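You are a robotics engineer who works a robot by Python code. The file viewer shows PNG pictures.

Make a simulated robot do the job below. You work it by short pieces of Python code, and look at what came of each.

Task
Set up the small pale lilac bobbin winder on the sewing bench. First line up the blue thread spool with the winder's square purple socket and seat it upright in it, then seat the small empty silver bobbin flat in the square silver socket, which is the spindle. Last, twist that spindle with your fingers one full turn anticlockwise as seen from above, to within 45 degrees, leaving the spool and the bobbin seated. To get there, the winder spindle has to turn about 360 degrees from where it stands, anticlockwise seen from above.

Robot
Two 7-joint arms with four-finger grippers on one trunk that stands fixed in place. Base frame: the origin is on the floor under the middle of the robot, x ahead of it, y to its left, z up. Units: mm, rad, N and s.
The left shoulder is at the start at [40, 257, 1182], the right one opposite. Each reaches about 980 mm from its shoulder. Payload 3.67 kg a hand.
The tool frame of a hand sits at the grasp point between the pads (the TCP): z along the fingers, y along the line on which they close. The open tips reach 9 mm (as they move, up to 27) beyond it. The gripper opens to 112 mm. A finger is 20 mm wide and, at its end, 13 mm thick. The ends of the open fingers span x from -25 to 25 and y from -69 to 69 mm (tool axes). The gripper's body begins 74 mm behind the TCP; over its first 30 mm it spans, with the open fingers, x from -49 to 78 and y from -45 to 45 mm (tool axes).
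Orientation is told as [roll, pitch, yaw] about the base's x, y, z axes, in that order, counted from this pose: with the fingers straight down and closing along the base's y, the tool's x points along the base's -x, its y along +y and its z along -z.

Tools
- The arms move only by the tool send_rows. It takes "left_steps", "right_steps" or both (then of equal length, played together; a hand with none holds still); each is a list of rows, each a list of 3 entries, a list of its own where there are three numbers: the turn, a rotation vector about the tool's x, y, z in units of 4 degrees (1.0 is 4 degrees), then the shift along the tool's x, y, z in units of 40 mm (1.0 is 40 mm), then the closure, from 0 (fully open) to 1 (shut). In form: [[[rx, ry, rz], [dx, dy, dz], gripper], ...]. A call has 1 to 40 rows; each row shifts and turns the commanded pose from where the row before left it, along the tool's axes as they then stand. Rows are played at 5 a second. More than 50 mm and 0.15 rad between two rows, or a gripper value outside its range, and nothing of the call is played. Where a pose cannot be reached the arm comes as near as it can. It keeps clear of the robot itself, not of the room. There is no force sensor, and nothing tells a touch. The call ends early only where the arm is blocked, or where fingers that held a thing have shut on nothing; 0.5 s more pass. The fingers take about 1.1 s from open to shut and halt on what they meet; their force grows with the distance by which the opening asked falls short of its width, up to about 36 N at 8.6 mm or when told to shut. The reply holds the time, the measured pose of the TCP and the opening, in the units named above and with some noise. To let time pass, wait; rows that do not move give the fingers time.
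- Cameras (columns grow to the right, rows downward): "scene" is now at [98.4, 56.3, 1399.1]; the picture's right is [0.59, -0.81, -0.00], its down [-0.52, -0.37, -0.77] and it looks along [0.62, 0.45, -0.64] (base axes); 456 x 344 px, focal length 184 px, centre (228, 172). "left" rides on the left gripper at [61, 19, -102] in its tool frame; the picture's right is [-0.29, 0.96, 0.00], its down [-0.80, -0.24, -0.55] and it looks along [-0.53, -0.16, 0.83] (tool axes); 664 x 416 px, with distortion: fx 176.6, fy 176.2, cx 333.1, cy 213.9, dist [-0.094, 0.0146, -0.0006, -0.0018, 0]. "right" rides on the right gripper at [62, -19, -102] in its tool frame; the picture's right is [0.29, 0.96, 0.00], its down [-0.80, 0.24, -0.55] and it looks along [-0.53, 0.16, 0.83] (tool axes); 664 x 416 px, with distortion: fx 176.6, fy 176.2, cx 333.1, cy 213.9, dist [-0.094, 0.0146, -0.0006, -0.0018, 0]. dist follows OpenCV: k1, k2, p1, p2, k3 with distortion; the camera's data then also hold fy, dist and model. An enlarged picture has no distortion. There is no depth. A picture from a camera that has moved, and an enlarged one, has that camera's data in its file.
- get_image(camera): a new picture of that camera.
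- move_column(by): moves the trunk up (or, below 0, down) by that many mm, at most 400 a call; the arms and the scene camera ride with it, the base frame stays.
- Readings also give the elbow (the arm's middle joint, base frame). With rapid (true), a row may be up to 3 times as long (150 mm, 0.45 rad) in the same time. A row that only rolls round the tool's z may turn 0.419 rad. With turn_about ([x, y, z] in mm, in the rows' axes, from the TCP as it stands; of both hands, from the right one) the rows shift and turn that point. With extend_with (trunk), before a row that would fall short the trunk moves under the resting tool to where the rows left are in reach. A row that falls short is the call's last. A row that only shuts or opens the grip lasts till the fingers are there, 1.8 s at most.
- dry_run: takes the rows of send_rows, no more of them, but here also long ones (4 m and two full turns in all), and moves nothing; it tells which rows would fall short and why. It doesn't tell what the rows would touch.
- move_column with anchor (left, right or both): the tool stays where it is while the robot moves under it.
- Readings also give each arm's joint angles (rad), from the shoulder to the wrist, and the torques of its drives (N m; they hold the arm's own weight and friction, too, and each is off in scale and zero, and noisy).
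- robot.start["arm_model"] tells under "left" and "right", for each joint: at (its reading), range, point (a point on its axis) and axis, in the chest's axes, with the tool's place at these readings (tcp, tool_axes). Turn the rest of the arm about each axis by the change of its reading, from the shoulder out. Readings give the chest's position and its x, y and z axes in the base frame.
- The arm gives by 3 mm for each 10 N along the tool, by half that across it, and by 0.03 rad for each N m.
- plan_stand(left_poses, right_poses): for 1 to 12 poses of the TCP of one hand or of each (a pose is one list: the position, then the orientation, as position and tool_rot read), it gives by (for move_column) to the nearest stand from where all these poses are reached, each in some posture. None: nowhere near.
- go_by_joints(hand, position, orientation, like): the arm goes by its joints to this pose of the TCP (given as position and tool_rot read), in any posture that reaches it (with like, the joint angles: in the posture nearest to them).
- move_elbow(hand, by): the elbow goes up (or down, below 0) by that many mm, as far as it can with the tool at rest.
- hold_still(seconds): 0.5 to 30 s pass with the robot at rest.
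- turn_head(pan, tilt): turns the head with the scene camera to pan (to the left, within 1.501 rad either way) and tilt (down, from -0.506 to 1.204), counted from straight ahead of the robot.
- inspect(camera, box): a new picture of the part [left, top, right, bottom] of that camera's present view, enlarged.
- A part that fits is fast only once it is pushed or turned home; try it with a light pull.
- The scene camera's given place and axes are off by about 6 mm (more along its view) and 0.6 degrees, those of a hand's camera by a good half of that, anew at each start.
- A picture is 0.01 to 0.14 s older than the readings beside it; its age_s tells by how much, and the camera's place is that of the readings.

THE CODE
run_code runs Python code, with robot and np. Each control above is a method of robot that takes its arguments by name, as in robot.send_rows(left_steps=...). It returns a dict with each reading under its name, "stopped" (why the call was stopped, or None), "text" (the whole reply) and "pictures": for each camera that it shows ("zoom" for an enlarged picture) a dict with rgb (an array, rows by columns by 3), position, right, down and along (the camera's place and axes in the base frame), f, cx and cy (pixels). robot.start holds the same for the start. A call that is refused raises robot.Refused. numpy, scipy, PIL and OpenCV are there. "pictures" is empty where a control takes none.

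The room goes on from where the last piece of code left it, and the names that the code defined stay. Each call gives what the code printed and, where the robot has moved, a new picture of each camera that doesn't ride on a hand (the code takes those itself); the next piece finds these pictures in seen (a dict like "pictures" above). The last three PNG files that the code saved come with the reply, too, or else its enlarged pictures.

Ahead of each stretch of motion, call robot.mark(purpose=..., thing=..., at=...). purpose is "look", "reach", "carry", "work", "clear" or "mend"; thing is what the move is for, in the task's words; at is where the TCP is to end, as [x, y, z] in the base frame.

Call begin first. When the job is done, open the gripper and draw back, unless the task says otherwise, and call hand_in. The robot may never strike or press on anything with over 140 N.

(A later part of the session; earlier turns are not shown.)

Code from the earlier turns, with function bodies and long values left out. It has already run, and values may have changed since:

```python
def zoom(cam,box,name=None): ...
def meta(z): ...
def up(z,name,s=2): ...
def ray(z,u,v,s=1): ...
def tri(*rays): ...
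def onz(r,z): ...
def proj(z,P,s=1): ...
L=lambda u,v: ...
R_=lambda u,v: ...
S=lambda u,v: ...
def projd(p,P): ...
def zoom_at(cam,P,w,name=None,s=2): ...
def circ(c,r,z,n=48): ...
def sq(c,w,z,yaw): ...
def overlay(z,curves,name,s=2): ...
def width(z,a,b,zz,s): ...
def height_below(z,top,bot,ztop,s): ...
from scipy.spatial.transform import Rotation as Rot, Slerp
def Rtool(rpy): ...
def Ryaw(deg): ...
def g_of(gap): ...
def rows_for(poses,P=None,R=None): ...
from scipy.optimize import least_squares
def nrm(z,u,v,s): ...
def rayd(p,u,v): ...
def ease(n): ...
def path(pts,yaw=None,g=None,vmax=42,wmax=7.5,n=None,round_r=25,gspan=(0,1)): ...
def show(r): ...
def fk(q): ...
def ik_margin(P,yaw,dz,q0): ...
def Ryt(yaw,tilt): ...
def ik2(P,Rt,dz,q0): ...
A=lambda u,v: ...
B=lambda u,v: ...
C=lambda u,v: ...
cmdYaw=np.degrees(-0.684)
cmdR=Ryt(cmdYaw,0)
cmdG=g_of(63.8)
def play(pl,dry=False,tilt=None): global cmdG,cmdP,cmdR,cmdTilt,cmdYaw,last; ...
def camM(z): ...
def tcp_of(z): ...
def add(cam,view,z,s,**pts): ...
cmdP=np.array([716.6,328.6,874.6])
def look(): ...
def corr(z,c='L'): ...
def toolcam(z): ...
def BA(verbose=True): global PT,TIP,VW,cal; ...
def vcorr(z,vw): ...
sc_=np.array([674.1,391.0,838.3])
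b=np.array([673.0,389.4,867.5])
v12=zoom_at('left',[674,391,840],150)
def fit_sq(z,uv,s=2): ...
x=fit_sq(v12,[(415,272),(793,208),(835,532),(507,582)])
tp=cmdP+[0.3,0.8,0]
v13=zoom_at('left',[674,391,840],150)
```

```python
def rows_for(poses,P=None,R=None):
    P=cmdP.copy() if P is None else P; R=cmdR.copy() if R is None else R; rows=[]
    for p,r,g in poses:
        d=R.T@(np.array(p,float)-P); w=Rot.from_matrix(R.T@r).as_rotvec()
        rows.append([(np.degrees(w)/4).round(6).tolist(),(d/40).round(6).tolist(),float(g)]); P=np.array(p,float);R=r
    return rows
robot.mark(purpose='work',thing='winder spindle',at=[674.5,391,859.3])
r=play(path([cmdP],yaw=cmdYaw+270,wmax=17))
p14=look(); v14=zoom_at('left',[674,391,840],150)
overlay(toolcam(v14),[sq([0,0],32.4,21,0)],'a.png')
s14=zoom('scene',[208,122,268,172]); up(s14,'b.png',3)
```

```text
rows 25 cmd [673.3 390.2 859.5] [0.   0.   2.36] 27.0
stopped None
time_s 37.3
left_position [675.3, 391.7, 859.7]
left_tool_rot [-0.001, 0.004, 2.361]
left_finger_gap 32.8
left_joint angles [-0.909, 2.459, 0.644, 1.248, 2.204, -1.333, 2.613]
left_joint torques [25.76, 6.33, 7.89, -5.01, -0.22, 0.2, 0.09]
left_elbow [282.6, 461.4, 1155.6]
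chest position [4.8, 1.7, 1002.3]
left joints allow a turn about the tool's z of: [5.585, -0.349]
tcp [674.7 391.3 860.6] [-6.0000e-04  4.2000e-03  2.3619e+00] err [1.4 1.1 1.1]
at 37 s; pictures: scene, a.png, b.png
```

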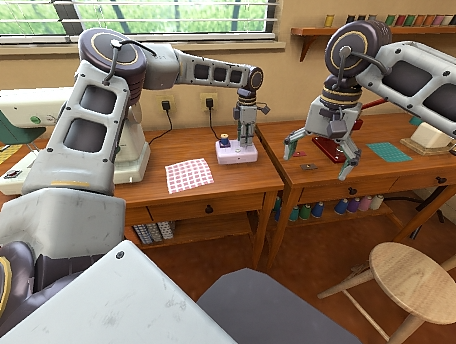

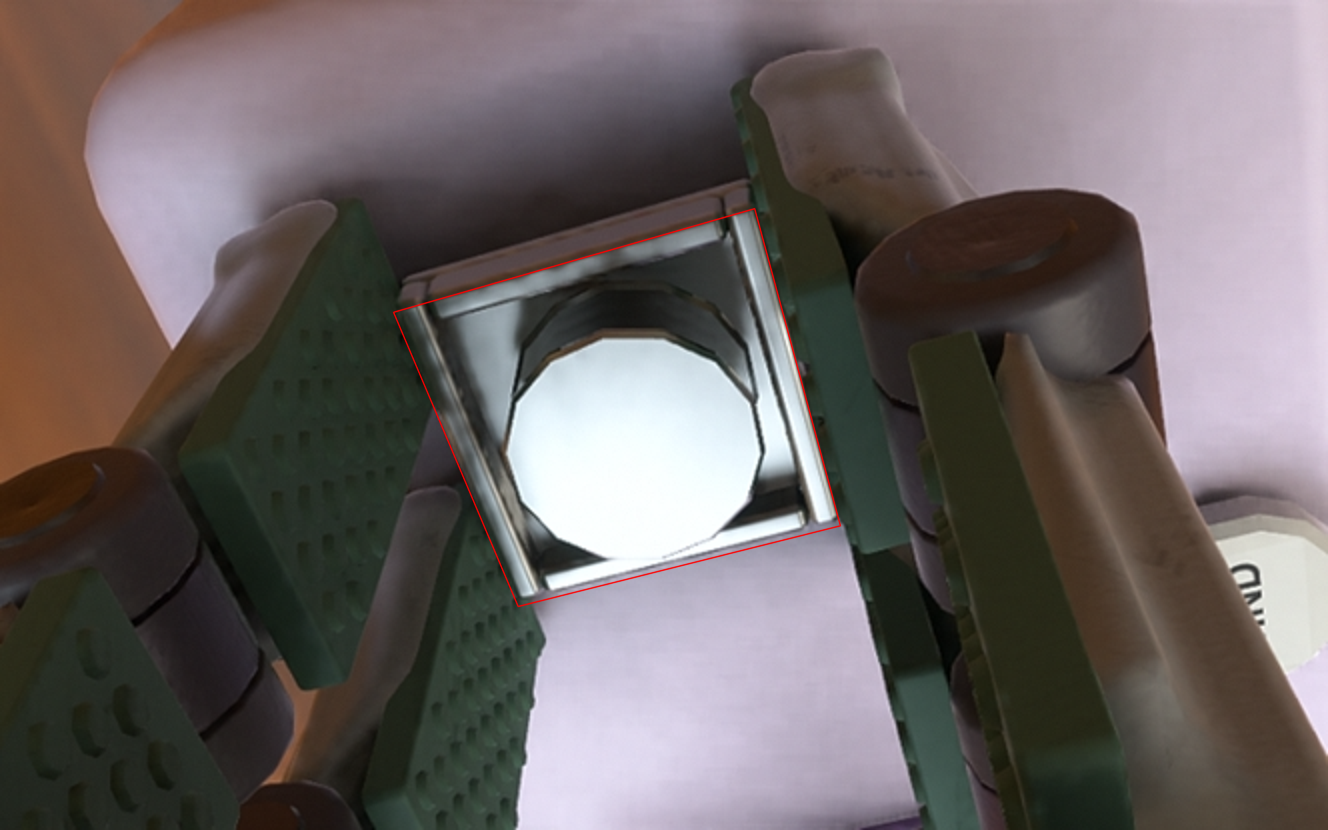

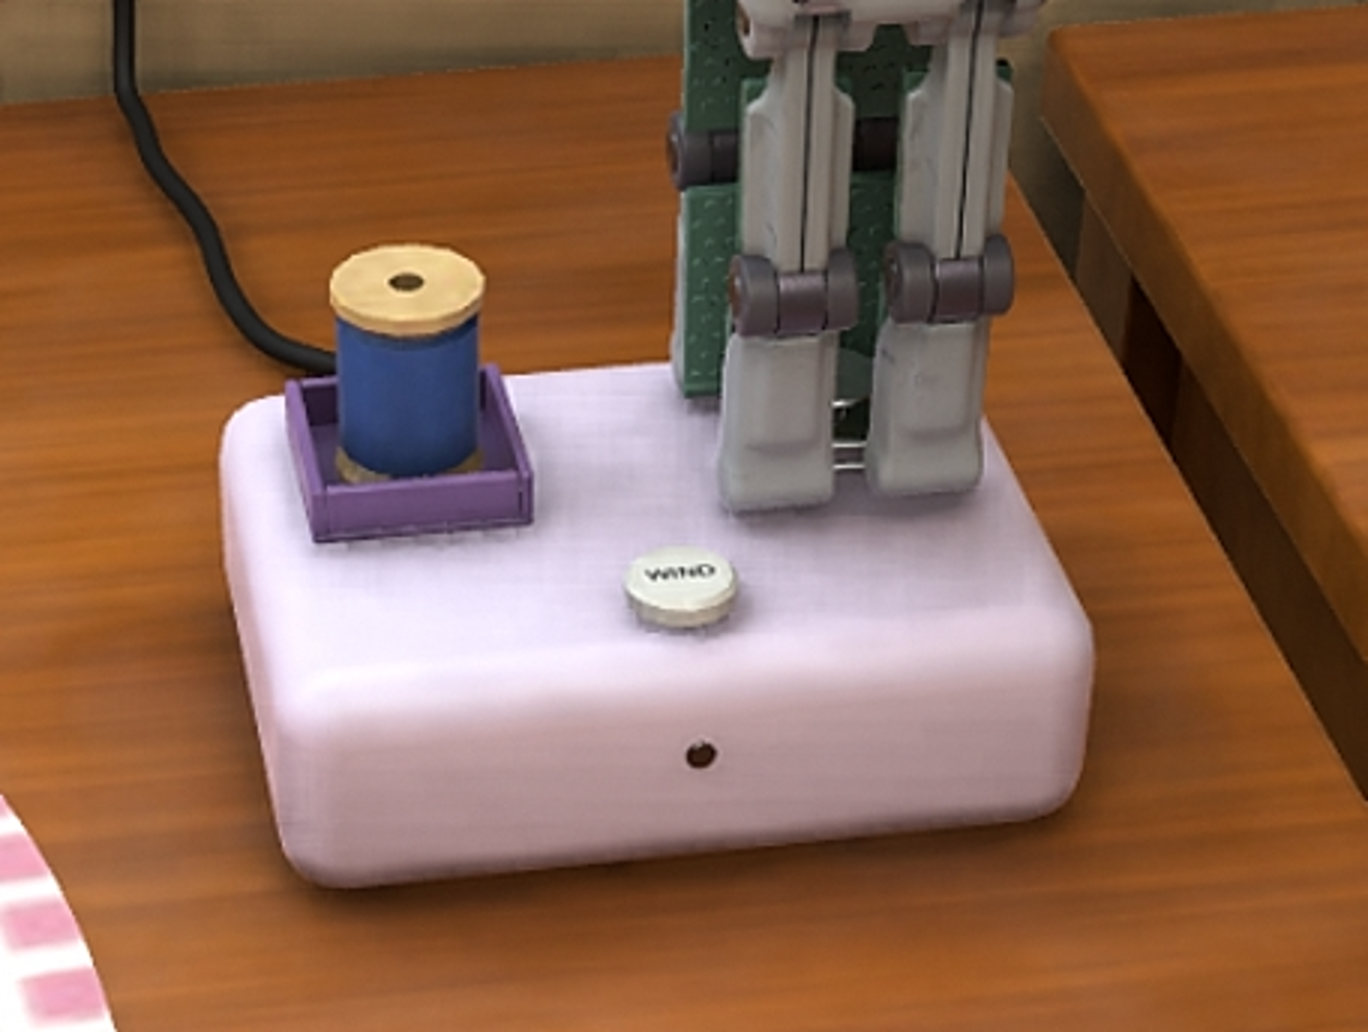

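```python
robot.mark(purpose='reach',thing='winder spindle',at=[674.5,391,859.3])
y0=cmdYaw
pl=[(cmdP,y0,g_of(37)),(cmdP,y0,g_of(55))]+[(cmdP,y0-90*e,g_of(55)) for e in ease(8)]
r=play(pl)
p15=look(); v15=zoom_at('left',[674,391,840],150)
overlay(toolcam(v15),[sq([0,0],32.4,21,0)],'a.png')
s15=zoom('scene',[208,122,268,172]); up(s15,'b.png',3)
```

```text
rows 10 cmd [673.3 390.2 859.5] [0.    0.    0.789] 55.0
stopped None
time_s 40.2
left_position [675.2, 391.3, 859.6]
left_tool_rot [0.003, 0.003, 0.785]
left_finger_gap 54.7
left_joint angles [-0.995, 2.393, 0.822, 1.244, 2.07, -1.412, 1.084]
left_joint torques [27.4, 7.03, 9.63, -3.92, 0.25, -0.02, 0.11]
left_elbow [281.6, 478.0, 1132.6]
chest position [5.2, 2.2, 1002.3]
left joints allow a turn about the tool's z of: [4.014, -1.92]
tcp [675.5 392.  859. ] [0.0023 0.0053 0.7881] err [ 2.2  1.8 -0.5]
at 40 s; pictures: scene, a.png, b.png
```

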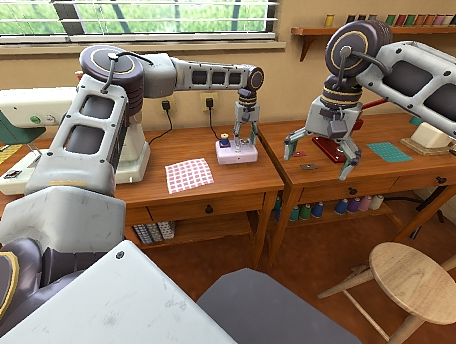

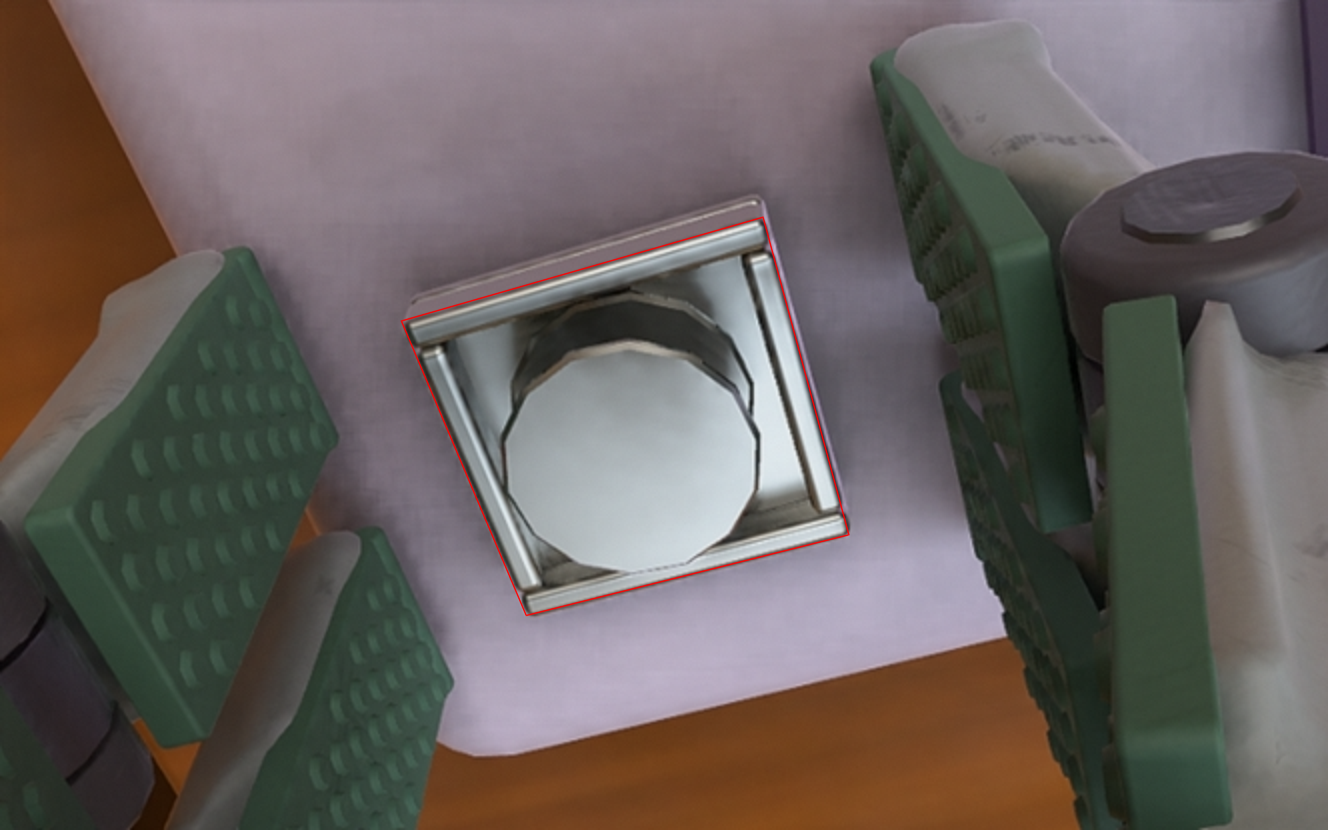

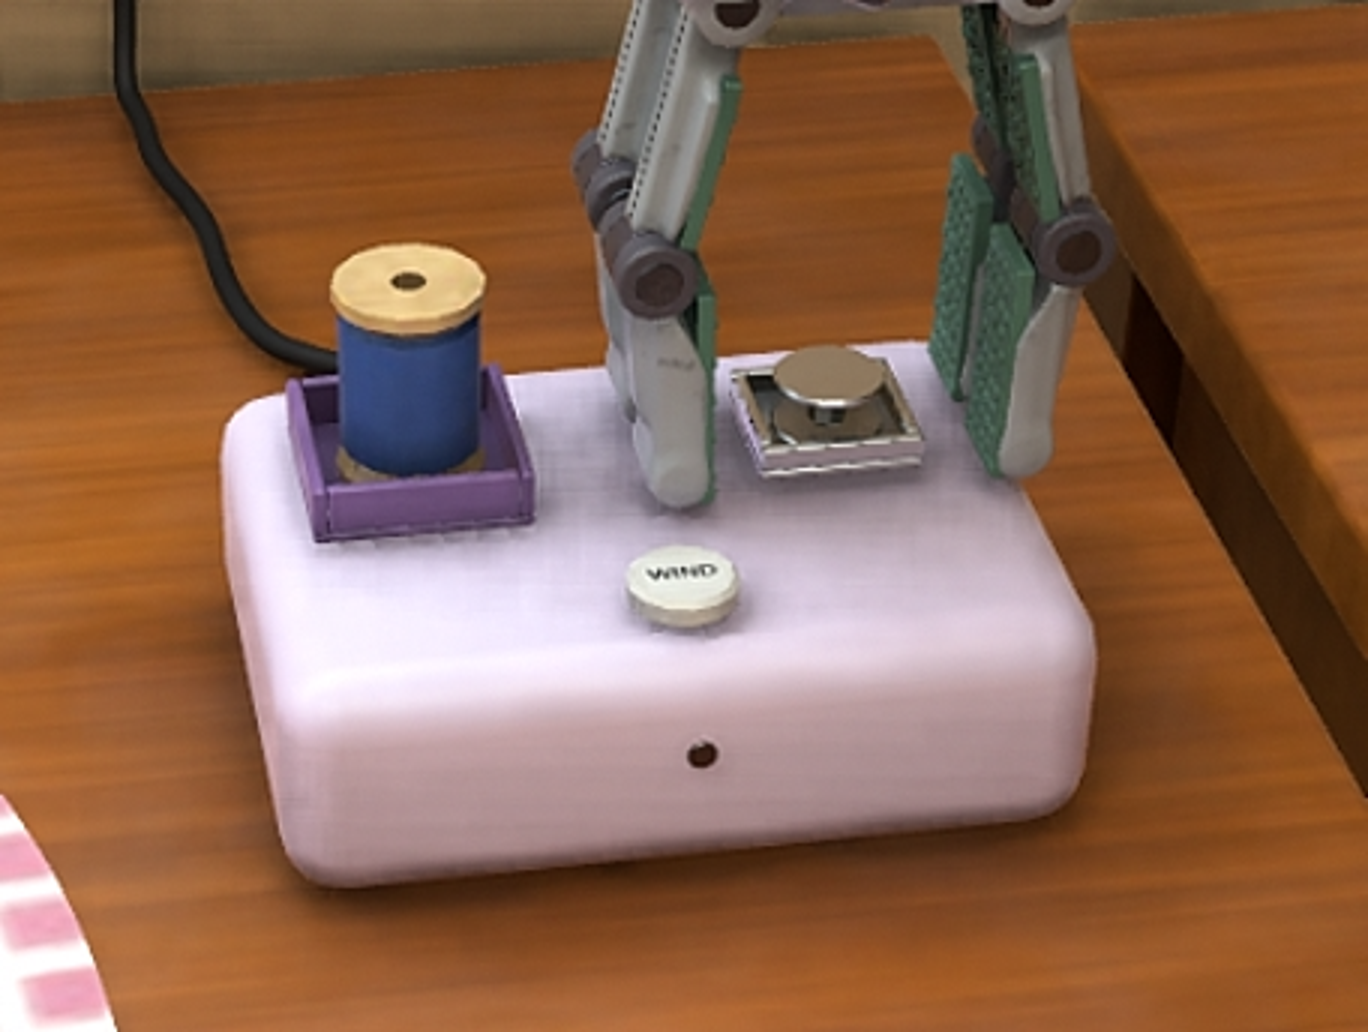

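```python
robot.mark(purpose='work',thing='winder spindle',at=[674.5,391,859.3])
y0=cmdYaw
pl=[(cmdP,y0,g_of(38)),(cmdP,y0,g_of(27)),(cmdP,y0,g_of(27))]+[(cmdP,y0+90*e,g_of(27)) for e in ease(9)]
r=play(pl)
p16=look(); v16=zoom_at('left',[674,391,840],150)
overlay(toolcam(v16),[sq([0,0],32.4,21,0)],'a.png')
s16=zoom('scene',[208,122,268,172]); up(s16,'b.png',3)
play(path([cmdP+[0,0,60],cmdP+[-35,-20,135]],g=0,gspan=(0.3,1),vmax=35),dry=True)
```

```text
rows 12 cmd [673.3 390.2 859.5] [0.   0.   2.36] 27.0
stopped None
time_s 43.4
left_position [672.3, 391.6, 858.3]
left_tool_rot [0.002, 0.005, 2.36]
left_finger_gap 32.9
left_joint angles [-0.902, 2.468, 0.628, 1.246, 2.222, -1.328, 2.604]
left_joint torques [28.65, 7.2, 8.33, -4.77, 0.1, 0.34, 0.08]
left_elbow [280.5, 460.4, 1160.1]
chest position [5.1, 2.0, 1002.3]
left joints allow a turn about the tool's z of: [5.585, -0.349]
tcp [675.7 392.3 860.3] [-1.4000e-03  3.8000e-03  2.3607e+00] err [2.4 2.1 0.8]
NOT PLAYED 7 every row is in reach
at 44 s; pictures: scene, a.png, b.png
```

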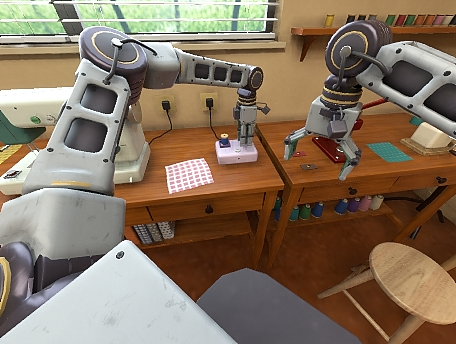

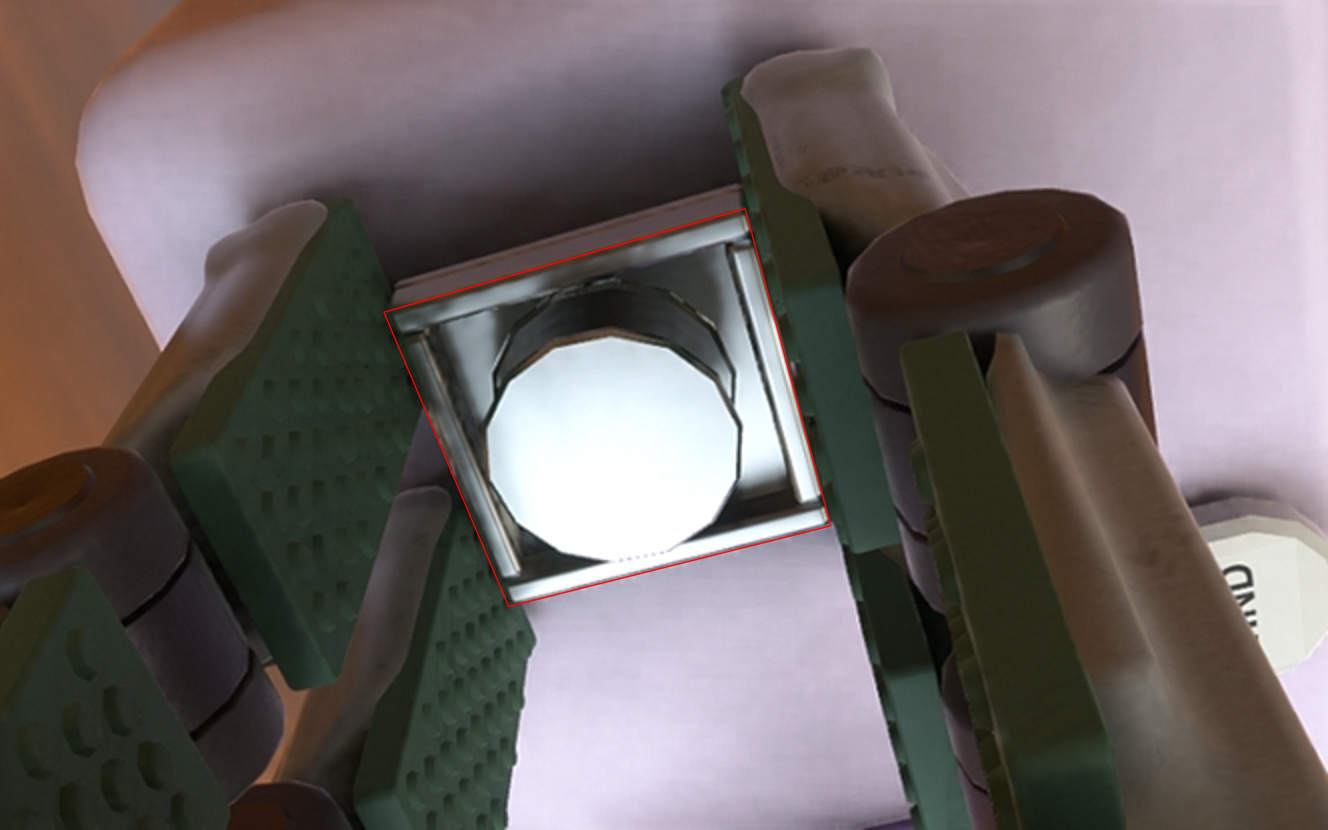

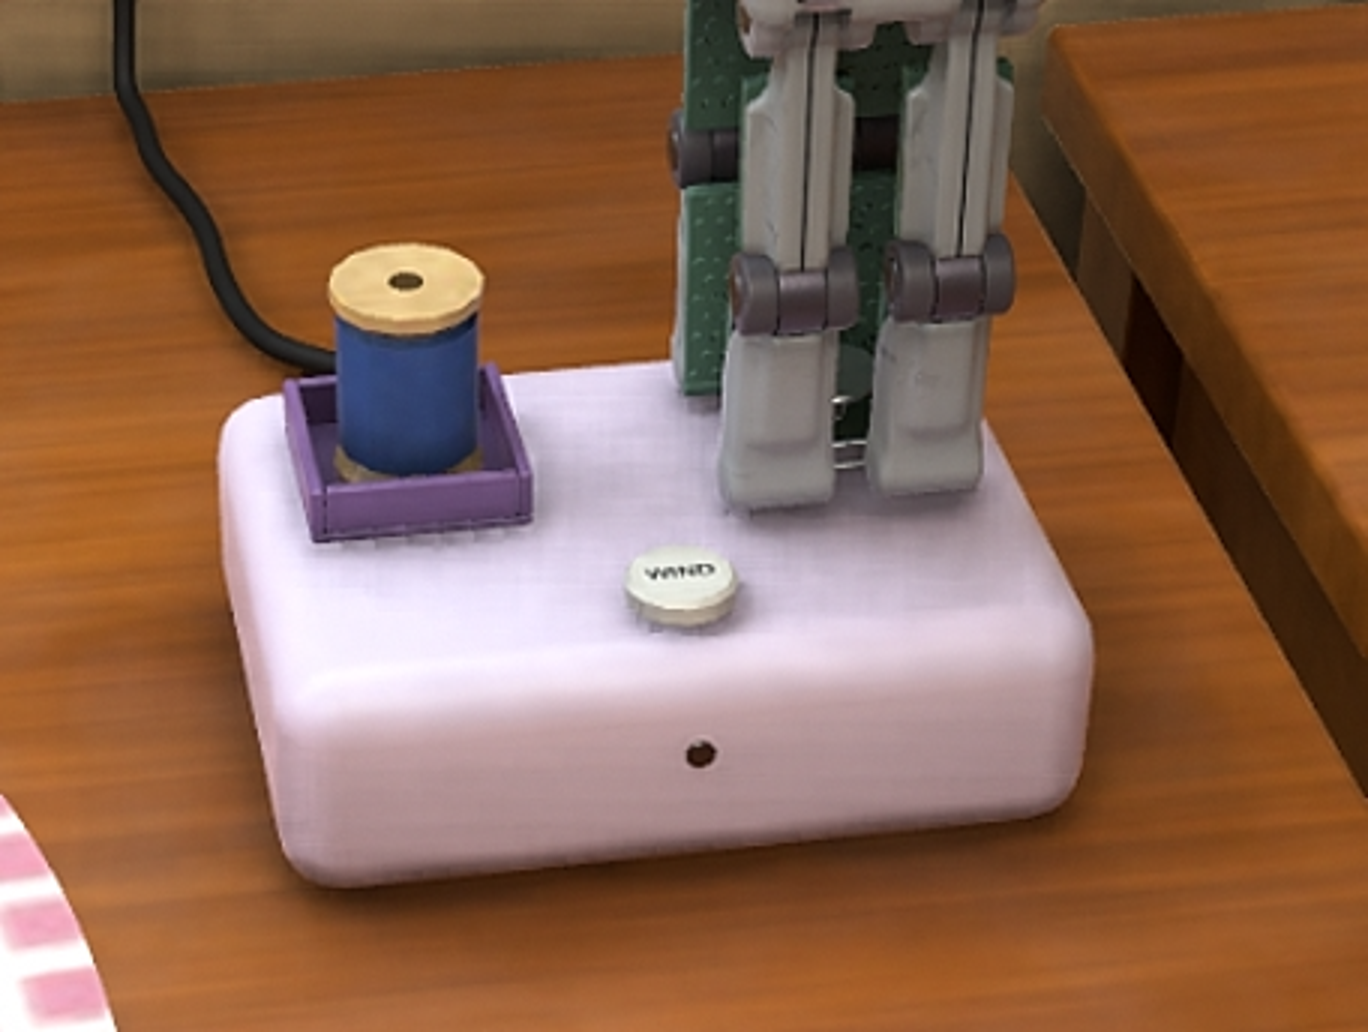

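```python
end=cmdP+[-35,-20,135]
robot.mark(purpose='clear',thing='winder spindle',at=end.tolist())
g0=cmdG; cmdG=g_of(52)
pl=[(cmdP,cmdYaw,g_of(37)),(cmdP,cmdYaw,g_of(52))]+path([cmdP+[0,0,60],end],g=0,gspan=(0.1,1),vmax=32)
cmdG=g0
r=play(pl)
p17=look(); v17=zoom_at('left',[650,415,845],120)
up(v17,'a.png')
s17=zoom('scene',[208,122,268,172]); 
overlay(corr(s17,'S'),[sq(sc_,32.4,838.3,45),circ(sc_,11.3,844.4),circ([614,451.1],15,873.3)],'b.png',3)
s18=zoom('scene',[120,90,360,230]); up(s18,'c.png',3)
```

```text
rows 10 cmd [638.3 370.2 994.5] [0.   0.   2.36] 112.0
stopped None
time_s 46.2
left_position [640.0, 374.9, 993.0]
left_tool_rot [0.003, 0.005, 2.36]
left_finger_gap 112.0
left_joint angles [-0.71, 2.445, 0.712, 1.278, 2.227, -1.564, 2.658]
left_joint torques [25.85, 8.32, 9.41, -5.24, 0.22, -0.02, 0.05]
left_elbow [240.3, 465.0, 1202.0]
chest position [4.7, 1.5, 1000.2]
left joints allow a turn about the tool's z of: [5.76, -0.349]
tcp [639.8 374.1 994.1] [0.0038 0.0042 2.3609] err [ 1.5  3.9 -0.4]
at 46 s; pictures: scene, a.png, b.png, c.png
```

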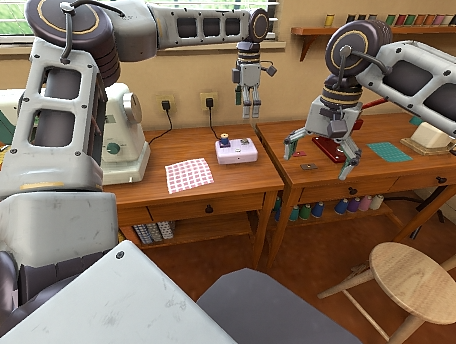

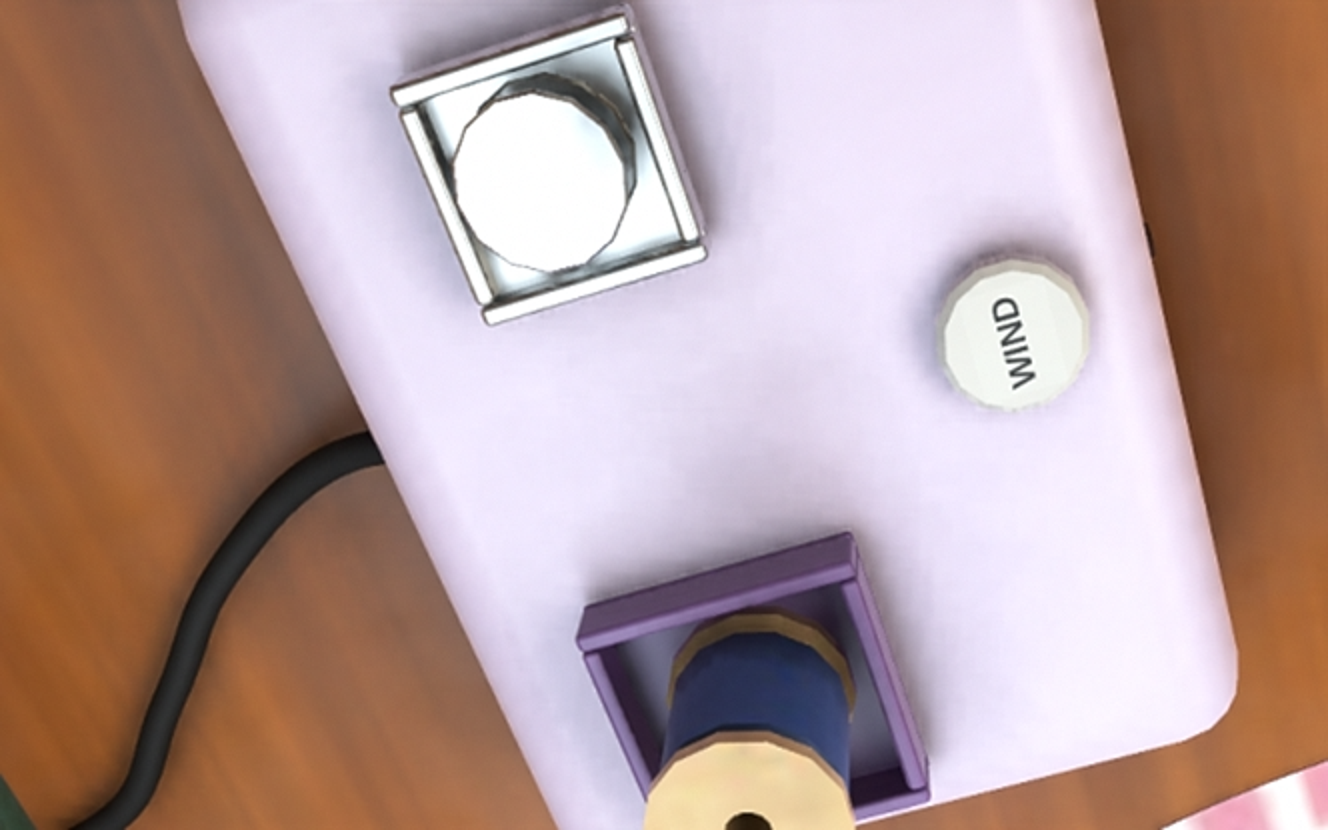

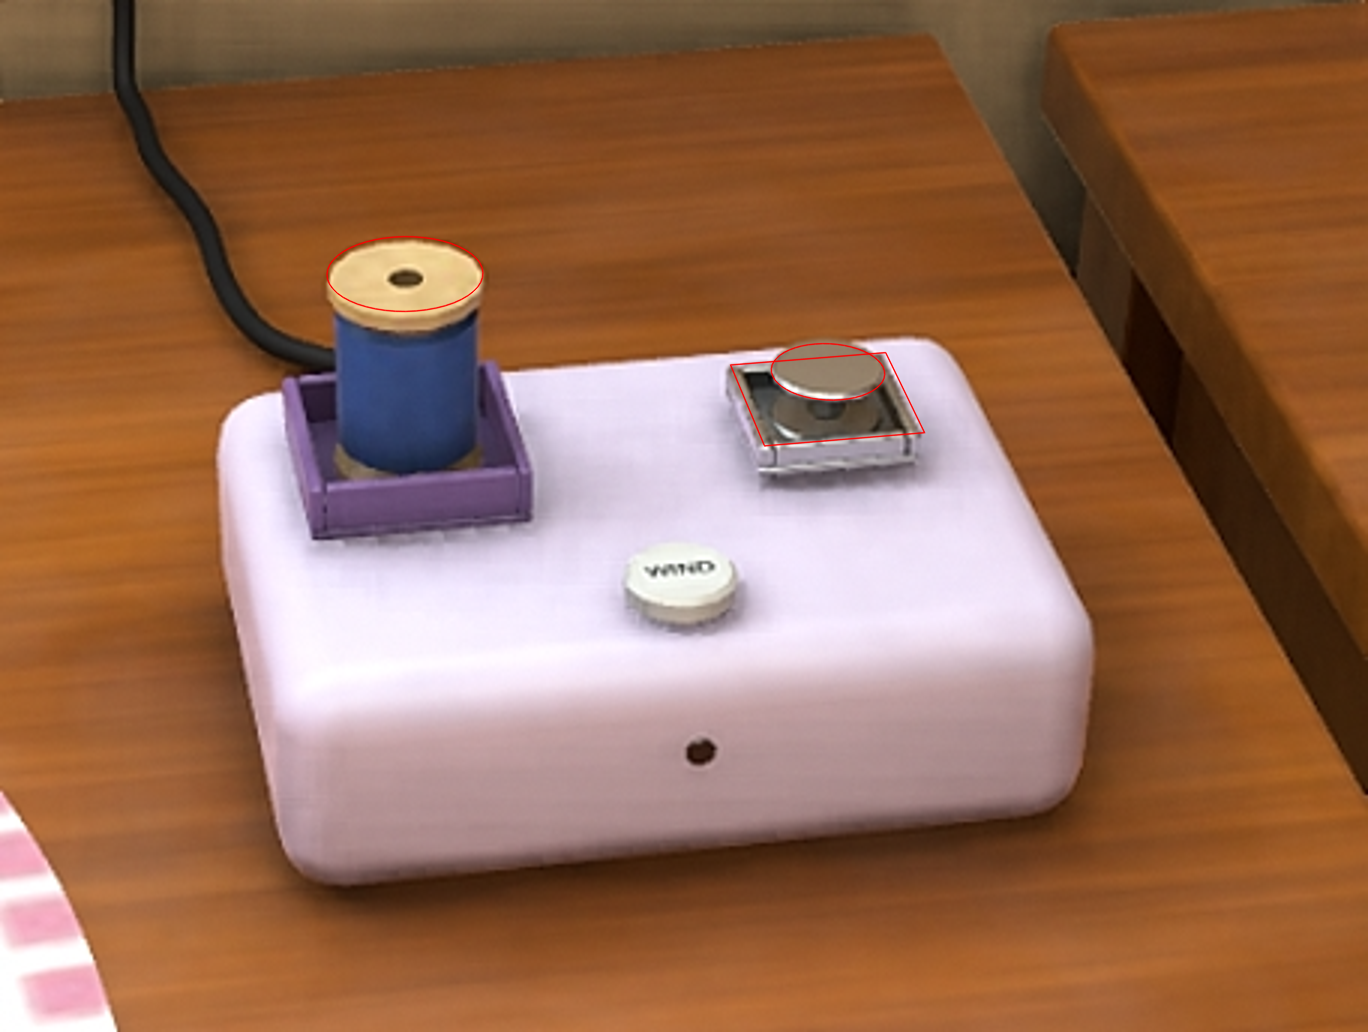

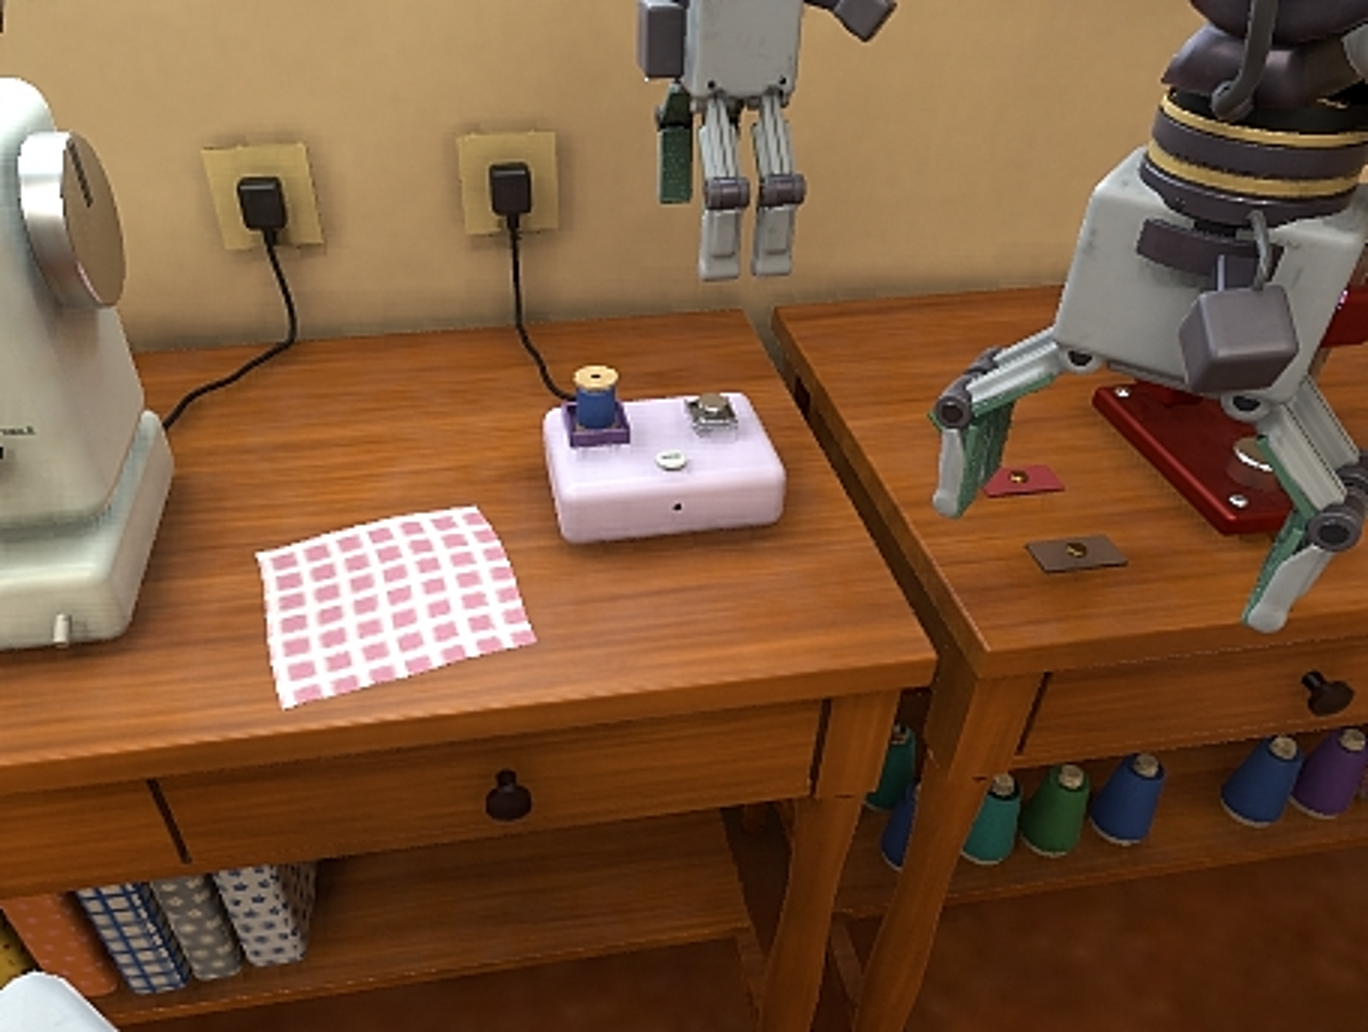

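Request:
hand_in()

```text
Handed in.
```

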